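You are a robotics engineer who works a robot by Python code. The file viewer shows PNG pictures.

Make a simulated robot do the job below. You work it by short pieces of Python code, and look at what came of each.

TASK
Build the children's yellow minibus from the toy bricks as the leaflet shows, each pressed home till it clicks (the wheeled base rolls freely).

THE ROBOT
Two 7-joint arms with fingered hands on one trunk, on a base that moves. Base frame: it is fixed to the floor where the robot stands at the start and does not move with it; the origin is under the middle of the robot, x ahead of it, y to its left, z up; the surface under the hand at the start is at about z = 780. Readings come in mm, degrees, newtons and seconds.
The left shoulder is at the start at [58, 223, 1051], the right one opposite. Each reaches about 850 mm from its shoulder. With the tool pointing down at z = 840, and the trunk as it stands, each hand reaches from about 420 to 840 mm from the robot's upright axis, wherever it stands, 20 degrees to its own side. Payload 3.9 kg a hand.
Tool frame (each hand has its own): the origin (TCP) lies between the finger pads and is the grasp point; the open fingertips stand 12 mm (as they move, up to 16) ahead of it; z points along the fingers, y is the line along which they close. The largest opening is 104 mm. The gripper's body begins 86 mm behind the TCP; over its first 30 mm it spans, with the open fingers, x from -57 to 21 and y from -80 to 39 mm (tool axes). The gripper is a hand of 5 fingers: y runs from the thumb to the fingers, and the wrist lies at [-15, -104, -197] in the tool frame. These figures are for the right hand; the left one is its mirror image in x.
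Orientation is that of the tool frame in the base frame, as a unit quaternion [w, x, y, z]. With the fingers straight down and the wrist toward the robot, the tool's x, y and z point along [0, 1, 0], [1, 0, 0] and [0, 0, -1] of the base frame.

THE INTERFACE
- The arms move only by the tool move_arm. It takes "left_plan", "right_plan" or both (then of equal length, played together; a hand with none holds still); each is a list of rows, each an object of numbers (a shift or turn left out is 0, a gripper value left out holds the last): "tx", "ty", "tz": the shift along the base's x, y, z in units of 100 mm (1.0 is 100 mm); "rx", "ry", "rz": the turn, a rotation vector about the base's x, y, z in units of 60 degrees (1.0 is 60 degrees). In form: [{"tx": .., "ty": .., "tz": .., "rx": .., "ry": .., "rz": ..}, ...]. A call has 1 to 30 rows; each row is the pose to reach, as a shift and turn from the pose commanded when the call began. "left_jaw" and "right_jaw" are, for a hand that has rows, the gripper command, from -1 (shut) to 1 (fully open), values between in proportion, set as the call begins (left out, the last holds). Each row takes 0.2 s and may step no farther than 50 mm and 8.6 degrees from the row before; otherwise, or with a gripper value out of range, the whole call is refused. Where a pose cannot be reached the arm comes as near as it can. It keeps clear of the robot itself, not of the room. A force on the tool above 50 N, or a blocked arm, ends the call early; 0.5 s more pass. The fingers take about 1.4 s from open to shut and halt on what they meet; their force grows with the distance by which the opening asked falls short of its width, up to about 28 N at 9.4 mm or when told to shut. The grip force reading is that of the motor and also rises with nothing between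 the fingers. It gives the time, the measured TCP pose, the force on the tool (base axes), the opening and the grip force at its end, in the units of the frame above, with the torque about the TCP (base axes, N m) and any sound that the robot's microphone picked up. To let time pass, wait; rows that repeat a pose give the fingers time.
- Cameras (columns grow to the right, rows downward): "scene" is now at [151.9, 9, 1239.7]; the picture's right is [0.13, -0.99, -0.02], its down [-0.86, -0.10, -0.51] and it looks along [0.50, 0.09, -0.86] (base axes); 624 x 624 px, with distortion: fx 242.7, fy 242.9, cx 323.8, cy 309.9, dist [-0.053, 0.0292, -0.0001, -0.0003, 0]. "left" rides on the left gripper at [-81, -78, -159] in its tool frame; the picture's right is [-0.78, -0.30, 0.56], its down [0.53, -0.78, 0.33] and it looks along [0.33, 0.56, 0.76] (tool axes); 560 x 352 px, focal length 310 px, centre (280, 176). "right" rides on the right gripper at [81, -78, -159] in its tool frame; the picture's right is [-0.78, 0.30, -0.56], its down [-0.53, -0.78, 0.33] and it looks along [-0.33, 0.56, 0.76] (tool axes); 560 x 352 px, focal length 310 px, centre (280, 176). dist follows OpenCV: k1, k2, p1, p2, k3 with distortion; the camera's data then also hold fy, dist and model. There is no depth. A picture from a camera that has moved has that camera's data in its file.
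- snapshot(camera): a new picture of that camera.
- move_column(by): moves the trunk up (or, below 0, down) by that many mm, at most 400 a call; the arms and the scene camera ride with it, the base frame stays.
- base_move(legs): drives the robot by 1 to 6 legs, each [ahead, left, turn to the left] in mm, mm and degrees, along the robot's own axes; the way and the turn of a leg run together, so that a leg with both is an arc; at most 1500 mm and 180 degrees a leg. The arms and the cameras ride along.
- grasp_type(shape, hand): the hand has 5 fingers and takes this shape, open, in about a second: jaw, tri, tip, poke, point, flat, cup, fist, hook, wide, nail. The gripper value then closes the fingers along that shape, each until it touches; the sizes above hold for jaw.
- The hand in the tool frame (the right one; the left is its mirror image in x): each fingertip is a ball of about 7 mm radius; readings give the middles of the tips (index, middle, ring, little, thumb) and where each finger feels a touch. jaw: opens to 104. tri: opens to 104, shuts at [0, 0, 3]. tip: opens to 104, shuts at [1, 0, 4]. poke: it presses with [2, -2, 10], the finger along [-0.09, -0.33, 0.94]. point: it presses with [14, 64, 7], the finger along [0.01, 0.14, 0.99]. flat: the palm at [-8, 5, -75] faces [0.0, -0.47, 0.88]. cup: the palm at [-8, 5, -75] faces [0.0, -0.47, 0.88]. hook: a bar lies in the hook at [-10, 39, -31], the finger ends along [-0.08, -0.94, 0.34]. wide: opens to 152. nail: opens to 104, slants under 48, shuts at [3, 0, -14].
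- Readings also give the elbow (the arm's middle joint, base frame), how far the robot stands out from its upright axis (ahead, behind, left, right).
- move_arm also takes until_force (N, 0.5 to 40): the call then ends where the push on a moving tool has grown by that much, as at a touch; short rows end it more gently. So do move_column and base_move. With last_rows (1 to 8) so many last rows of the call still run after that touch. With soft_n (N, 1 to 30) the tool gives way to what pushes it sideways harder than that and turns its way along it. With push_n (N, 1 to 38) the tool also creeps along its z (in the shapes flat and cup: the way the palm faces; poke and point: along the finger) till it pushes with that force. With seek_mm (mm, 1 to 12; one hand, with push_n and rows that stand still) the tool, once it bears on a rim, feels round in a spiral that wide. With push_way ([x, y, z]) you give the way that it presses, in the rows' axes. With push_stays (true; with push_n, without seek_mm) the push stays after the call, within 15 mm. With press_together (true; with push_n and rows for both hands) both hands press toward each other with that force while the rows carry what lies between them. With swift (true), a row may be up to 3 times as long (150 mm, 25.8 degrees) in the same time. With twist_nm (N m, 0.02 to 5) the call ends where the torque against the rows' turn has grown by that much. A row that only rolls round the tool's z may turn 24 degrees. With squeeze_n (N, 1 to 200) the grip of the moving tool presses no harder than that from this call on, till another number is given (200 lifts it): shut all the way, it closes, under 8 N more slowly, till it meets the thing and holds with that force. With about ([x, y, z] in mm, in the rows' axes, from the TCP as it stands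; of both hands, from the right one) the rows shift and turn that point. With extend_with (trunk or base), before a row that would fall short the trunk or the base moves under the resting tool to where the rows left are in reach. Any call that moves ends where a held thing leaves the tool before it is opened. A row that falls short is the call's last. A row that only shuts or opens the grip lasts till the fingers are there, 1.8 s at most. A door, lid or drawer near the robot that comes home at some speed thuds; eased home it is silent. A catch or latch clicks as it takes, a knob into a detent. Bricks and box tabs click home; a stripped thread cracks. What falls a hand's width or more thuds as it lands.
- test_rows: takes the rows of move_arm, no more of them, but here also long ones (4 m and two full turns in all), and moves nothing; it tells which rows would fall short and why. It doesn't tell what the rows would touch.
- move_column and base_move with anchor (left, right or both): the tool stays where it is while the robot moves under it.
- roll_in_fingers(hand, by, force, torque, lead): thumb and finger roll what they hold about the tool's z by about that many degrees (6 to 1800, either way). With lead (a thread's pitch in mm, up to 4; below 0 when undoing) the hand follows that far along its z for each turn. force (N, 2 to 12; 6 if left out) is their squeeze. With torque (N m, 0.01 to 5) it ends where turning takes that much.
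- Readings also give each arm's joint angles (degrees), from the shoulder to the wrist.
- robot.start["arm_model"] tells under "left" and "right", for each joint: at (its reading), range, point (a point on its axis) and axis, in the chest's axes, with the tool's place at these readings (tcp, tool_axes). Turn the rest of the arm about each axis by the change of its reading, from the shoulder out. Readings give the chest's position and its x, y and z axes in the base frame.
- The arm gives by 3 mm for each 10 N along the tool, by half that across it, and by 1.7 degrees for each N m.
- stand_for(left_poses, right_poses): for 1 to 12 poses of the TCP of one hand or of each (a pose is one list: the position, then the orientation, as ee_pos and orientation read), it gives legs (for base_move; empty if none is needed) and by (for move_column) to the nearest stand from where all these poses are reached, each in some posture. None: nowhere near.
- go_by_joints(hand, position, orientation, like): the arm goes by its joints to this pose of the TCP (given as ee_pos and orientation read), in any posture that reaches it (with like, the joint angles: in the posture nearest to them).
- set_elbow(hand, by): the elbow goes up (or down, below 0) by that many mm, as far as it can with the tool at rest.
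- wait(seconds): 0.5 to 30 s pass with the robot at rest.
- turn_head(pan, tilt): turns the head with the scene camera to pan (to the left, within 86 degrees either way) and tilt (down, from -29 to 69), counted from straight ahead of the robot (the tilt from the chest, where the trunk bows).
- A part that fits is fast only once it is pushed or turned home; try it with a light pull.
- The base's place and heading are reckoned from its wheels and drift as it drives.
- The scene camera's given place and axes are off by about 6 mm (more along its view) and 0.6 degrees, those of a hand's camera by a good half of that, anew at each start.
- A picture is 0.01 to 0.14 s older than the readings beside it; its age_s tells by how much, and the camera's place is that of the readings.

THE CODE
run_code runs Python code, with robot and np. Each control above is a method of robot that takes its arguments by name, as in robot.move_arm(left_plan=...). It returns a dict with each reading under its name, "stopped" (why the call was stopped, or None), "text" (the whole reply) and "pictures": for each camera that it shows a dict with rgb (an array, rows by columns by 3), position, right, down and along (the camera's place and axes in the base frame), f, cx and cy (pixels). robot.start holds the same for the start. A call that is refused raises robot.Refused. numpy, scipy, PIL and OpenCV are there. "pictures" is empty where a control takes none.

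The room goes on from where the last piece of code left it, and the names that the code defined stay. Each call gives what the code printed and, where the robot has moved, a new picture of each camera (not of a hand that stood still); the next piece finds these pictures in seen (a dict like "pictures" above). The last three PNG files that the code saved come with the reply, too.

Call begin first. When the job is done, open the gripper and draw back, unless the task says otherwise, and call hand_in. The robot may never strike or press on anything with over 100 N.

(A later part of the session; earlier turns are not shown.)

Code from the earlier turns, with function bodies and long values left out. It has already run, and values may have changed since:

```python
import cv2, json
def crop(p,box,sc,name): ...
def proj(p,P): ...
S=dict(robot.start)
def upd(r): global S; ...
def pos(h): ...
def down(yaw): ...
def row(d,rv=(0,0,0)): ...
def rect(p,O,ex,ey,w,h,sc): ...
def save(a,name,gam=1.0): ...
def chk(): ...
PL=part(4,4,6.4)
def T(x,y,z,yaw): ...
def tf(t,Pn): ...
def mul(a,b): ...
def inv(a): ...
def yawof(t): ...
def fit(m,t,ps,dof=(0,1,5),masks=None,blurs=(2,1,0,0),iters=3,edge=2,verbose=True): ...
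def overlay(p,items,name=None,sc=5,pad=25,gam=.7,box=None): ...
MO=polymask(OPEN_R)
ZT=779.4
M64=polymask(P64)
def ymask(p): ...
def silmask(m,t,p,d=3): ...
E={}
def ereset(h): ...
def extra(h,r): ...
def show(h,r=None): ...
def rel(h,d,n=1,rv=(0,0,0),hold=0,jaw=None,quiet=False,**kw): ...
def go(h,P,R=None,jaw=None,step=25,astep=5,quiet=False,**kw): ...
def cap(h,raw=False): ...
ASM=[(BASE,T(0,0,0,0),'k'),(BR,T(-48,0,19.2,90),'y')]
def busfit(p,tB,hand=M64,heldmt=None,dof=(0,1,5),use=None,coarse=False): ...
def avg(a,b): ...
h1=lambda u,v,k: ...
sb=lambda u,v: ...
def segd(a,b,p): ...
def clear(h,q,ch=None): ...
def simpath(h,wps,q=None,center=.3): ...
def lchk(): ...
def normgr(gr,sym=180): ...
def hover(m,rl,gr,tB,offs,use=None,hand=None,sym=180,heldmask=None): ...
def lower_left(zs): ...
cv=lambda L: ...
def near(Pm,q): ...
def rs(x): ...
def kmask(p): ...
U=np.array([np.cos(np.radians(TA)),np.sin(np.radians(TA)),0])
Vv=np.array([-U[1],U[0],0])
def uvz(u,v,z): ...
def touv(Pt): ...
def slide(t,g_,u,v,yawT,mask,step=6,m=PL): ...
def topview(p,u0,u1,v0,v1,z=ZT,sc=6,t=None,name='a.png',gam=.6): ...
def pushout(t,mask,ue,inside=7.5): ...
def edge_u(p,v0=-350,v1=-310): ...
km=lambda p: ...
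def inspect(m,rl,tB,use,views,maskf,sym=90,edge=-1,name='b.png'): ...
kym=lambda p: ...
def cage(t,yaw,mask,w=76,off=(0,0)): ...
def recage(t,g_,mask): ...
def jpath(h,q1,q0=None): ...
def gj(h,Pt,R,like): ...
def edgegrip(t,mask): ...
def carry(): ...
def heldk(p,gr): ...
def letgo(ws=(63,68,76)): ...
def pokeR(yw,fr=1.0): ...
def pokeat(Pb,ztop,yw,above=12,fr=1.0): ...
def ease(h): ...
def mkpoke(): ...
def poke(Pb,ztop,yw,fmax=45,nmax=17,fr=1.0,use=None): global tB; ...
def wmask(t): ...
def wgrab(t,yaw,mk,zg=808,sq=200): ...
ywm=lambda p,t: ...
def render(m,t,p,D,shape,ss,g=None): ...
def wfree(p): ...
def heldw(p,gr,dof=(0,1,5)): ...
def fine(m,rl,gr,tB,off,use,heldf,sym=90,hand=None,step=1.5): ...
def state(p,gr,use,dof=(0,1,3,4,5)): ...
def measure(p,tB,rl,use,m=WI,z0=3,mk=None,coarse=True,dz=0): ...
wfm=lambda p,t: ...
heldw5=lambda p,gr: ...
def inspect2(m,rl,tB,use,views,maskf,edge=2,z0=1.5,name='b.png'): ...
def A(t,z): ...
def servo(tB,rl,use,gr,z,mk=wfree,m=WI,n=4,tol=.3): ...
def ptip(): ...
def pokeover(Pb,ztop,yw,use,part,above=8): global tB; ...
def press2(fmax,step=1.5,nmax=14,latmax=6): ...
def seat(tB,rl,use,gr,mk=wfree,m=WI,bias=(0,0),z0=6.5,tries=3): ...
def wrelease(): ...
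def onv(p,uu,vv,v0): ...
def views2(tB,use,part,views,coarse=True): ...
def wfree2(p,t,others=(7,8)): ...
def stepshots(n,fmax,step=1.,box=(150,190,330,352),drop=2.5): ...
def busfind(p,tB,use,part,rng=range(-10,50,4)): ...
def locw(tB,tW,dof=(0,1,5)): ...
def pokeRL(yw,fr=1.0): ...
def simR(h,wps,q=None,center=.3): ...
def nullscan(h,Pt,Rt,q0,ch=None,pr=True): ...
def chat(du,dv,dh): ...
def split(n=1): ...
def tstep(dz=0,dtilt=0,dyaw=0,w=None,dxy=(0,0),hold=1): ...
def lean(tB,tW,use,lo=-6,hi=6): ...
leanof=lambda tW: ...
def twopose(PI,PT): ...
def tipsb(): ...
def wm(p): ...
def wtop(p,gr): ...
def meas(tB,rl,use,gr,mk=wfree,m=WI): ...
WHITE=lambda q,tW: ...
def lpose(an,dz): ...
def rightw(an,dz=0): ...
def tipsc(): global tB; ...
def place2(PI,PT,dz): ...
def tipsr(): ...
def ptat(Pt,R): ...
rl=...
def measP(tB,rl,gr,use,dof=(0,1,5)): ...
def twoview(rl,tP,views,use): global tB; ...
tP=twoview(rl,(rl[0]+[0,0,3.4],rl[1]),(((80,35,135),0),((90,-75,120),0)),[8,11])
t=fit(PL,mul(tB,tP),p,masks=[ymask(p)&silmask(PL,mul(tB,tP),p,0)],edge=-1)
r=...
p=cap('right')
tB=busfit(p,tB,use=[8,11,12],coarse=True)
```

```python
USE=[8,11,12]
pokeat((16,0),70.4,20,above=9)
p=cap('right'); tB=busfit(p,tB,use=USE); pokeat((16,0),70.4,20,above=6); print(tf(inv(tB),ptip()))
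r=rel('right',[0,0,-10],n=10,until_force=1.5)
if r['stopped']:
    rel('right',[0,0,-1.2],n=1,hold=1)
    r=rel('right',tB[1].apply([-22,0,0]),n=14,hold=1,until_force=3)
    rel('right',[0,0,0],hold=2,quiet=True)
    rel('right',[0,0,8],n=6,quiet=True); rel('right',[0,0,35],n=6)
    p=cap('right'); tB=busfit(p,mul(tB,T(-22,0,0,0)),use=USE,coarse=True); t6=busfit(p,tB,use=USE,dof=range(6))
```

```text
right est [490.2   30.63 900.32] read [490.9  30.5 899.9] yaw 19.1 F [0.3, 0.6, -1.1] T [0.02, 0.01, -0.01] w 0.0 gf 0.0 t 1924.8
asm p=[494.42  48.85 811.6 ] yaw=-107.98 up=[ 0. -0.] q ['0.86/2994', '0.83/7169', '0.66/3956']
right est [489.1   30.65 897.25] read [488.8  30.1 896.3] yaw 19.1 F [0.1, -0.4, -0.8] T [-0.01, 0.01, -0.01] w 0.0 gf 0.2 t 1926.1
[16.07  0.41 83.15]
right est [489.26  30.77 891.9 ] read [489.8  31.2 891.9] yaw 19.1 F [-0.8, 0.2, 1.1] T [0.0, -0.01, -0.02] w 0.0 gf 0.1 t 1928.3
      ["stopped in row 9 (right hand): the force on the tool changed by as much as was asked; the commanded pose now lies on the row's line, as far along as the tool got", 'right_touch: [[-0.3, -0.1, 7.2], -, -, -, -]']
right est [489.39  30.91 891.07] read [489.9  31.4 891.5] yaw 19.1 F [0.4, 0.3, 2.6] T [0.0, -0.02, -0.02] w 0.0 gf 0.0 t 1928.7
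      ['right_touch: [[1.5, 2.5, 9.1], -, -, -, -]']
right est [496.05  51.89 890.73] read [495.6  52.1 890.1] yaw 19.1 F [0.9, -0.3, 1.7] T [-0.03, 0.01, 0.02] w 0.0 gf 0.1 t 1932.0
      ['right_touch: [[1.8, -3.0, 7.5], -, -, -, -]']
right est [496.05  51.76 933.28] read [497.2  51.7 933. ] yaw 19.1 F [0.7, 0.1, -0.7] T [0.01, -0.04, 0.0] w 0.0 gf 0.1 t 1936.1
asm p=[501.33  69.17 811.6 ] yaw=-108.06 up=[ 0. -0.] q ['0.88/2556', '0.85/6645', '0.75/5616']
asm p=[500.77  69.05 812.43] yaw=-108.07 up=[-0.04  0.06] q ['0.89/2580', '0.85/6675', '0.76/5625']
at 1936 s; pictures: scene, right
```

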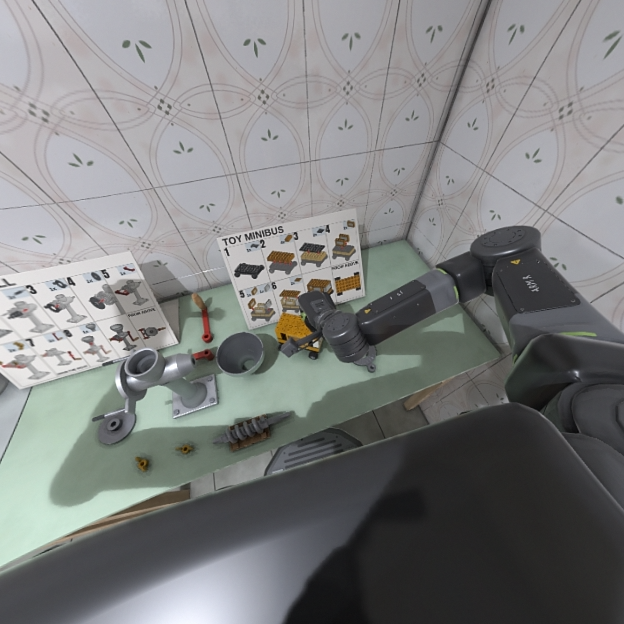

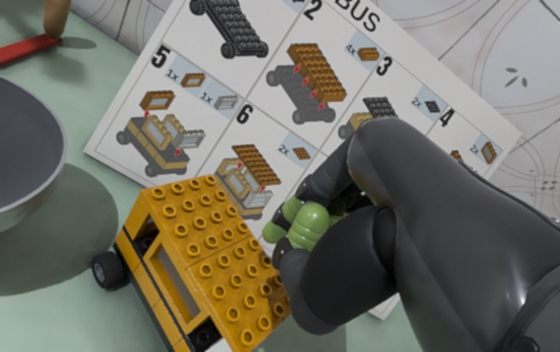

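```python
rel('right',[0,0,40],n=4,quiet=True)
go('right',tf(tB,(100,-40,165)),down(yawof(tB)+90+15),step=10,astep=4,quiet=True)
upd(robot.grasp_type(shape='jaw',hand='right')); ereset('right')
ims=[]
for Pb,yw in (((120,-110,95),5),((215,-60,75),35)):
    go('right',tf(tB,Pb),down(yawof(tB)+90+yw),step=10,astep=4,until_force=4); chk()
    p=cap('right'); tB=busfit(p,tB,hand=M64&MO,use=[8,11,12],coarse=True)
    uv=proj(p,tf(tB,np.array([[x,y,z] for x in (-70,70) for y in (-50,50) for z in (-32,76)])))
    b=np.r_[np.clip(uv.min(0)-8,0,None),np.minimum(uv.max(0)+8,[560,352])].astype(int); print(b)
    im=cv2.resize(p['rgb'][b[1]:b[3],b[0]:b[2]],None,fx=4,fy=4,interpolation=cv2.INTER_CUBIC); ims.append((255*(im/255.)**.75).astype('u1'))
save(ims[0],'a.png'); save(ims[1],'b.png')
```

```text
right est [359.33 -10.92 906.3 ] read [359.2 -11.  906.1] yaw -13.0 F [0.2, 0.1, 0.7] T [-0.04, -0.01, -0.02] w 96.5 gf 0.0 t 1945.5
  elbow [423.5, -252.4, 1133.4] wall 281
asm p=[501.6   67.98 811.6 ] yaw=-108.00 up=[ 0. -0.] q ['0.89/2113', '0.86/4055', '0.82/5703']
[ 51   0 298 187]
right est [ 377.63 -118.57  887.07] read [ 377.3 -119.   887.4] yaw 16.8 F [0.4, 0.2, 0.7] T [0.01, 0.03, 0.03] w 96.5 gf 0.0 t 1952.8
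  elbow [343.1, -433.8, 1208.4] wall 130
asm p=[501.23  67.8  811.6 ] yaw=-107.70 up=[ 0. -0.] q ['0.91/843', '0.79/2384']
[ 70   0 295 117]
at 1953 s; pictures: scene, right, a.png, b.png
```

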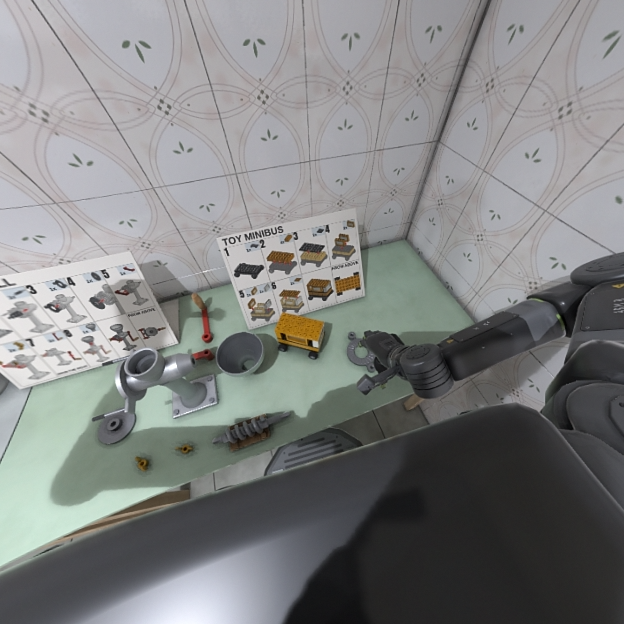

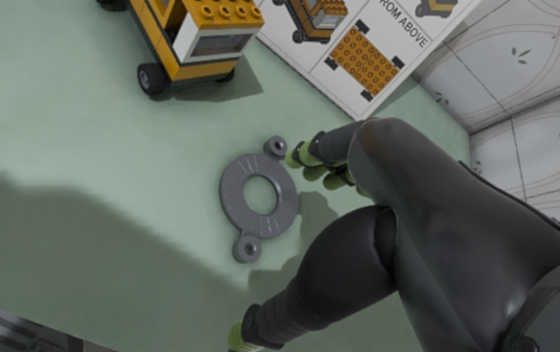

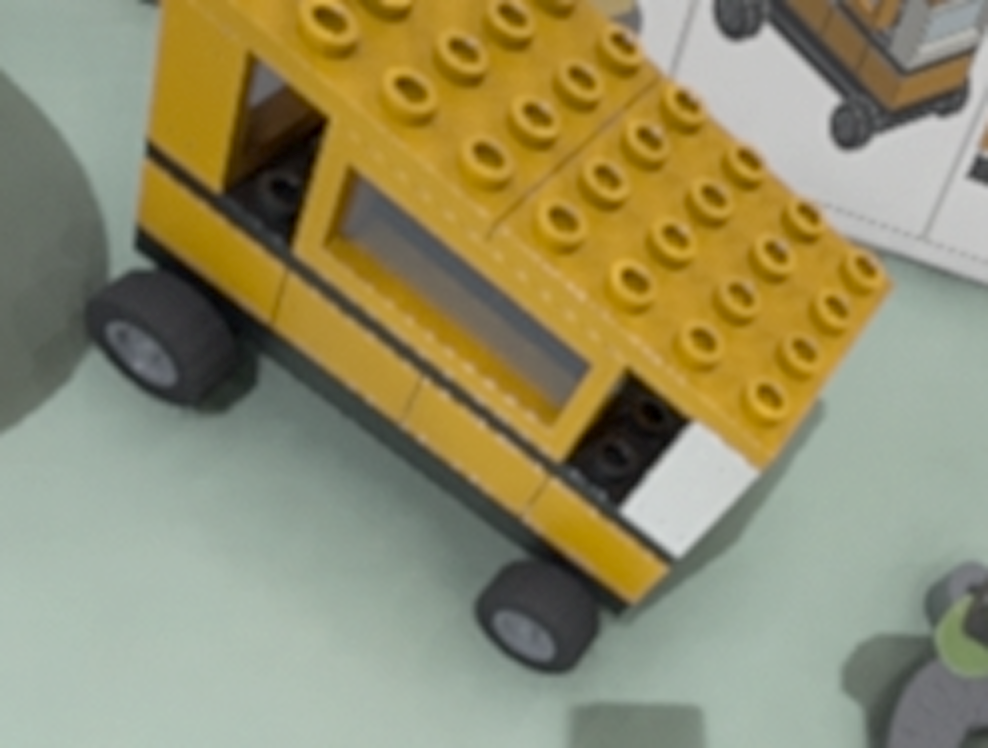

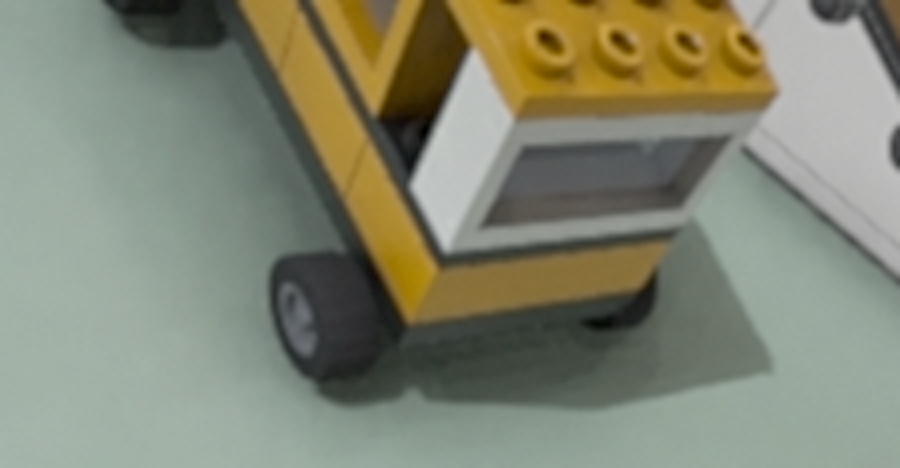

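```python
rel('right',[0,0,70],n=6,quiet=True)
go('right',uvz(400,-360,1000),down(20),step=15,astep=4,jaw=1); chk()
rel('left',[0,0,0],hold=3,jaw=1)
r=upd(robot.wait(seconds=3)); print(extra('right',r))
p1=cap('scene'); p0=robot.start['pictures']['scene']
ims=[rect(pp,uvz(220,520,ZT),-Vv,U,1180,620,1.3) for pp in (p0,p1)]
save(np.vstack(ims),'a.png'); crop(p1,(200,190,400,390),5,'b.png')
```

```text
(pose off by [ -0.34   0.08 -59.93] )
right est [ 485.45 -232.47  998.38] read [ 485.3 -232.9  997.6] yaw 20.0 F [0.1, 0.5, 0.3] T [-0.01, 0.0, -0.01] w 96.5 gf 0.0 t 1959.4
  elbow [205.1, -506.9, 1267.4] wall 100
left est [ 298.4  519.6 1329.8] read [ 299.2  519.8 1328.9] yaw -0.2 F [0.1, -0.1, 0.4] T [-0.01, 0.0, -0.02] w 97.1 gf 0.0 t 1965.4
[]
at 1969 s; pictures: scene, right, left, a.png, b.png
```

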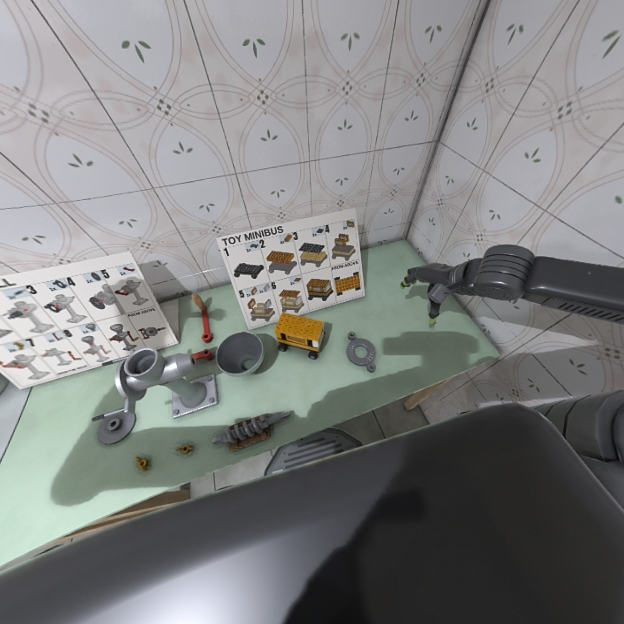

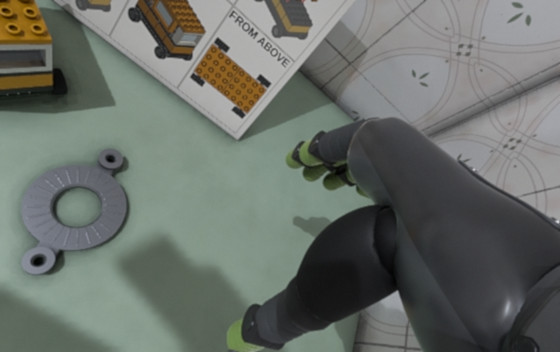

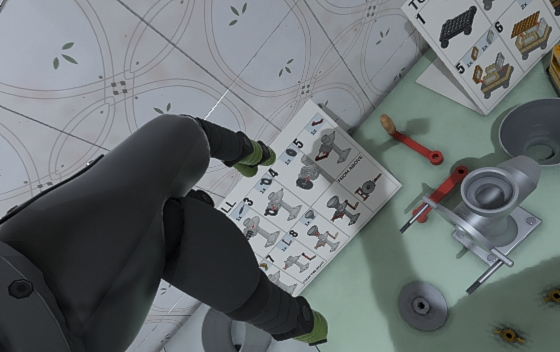

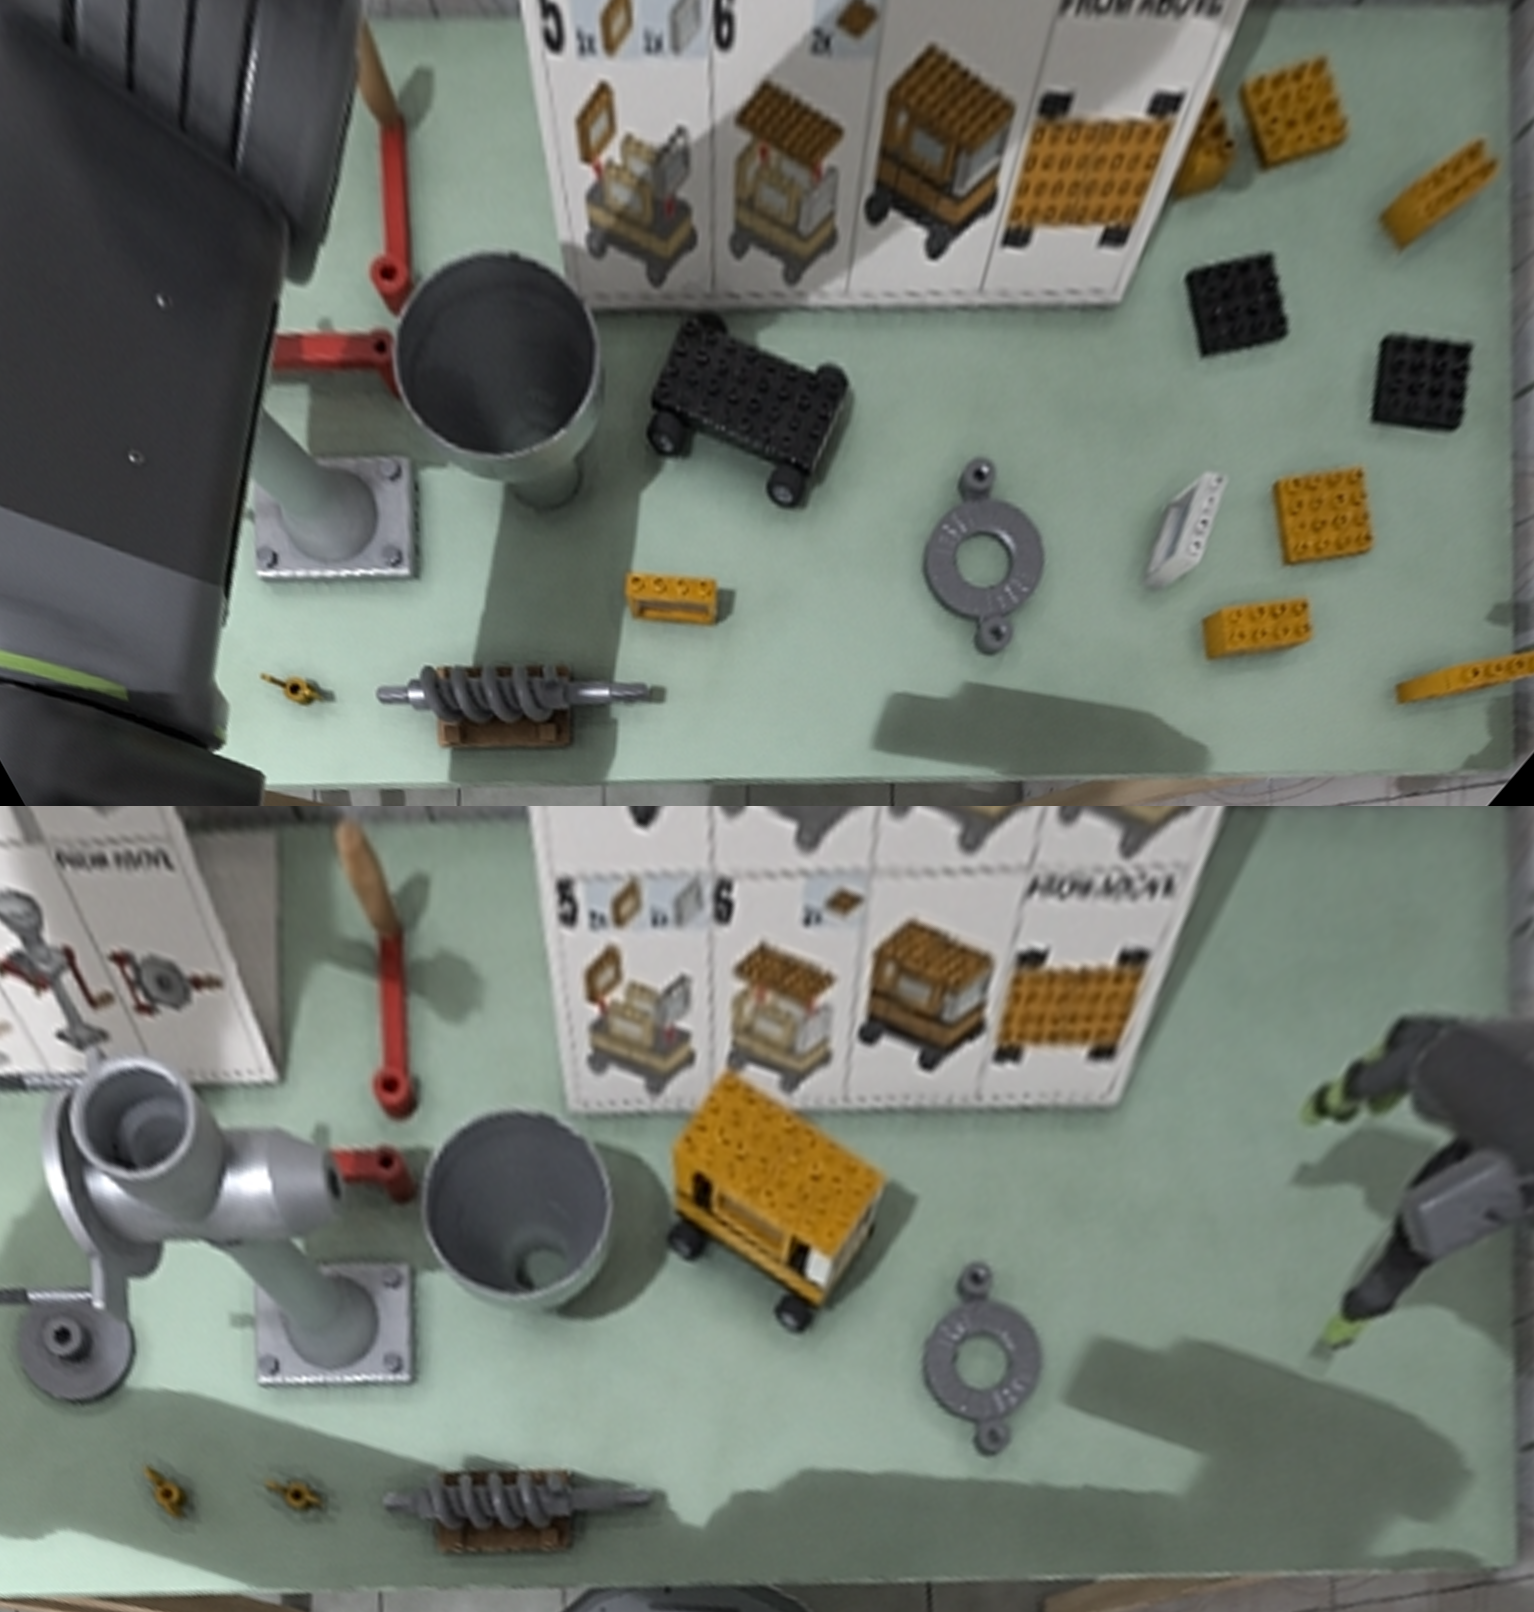

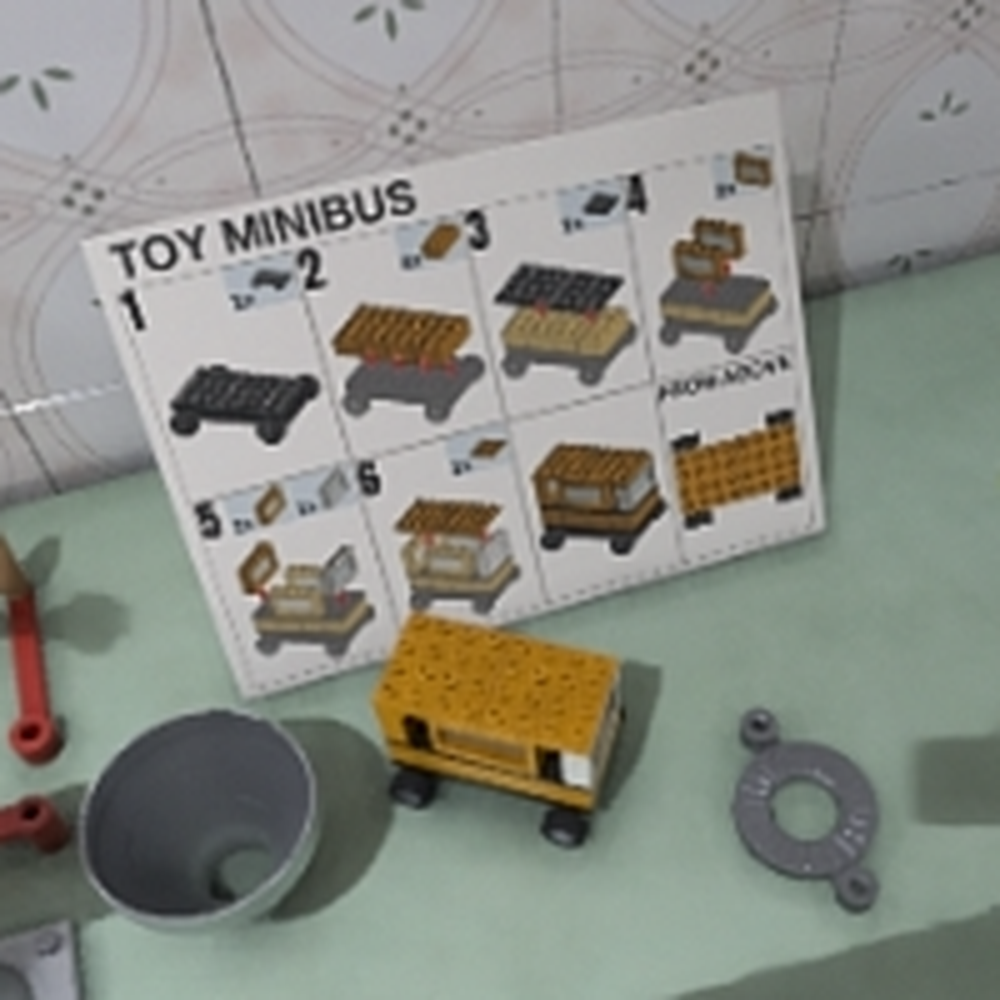

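Request:
hand_in()

```text
Handed in.
```

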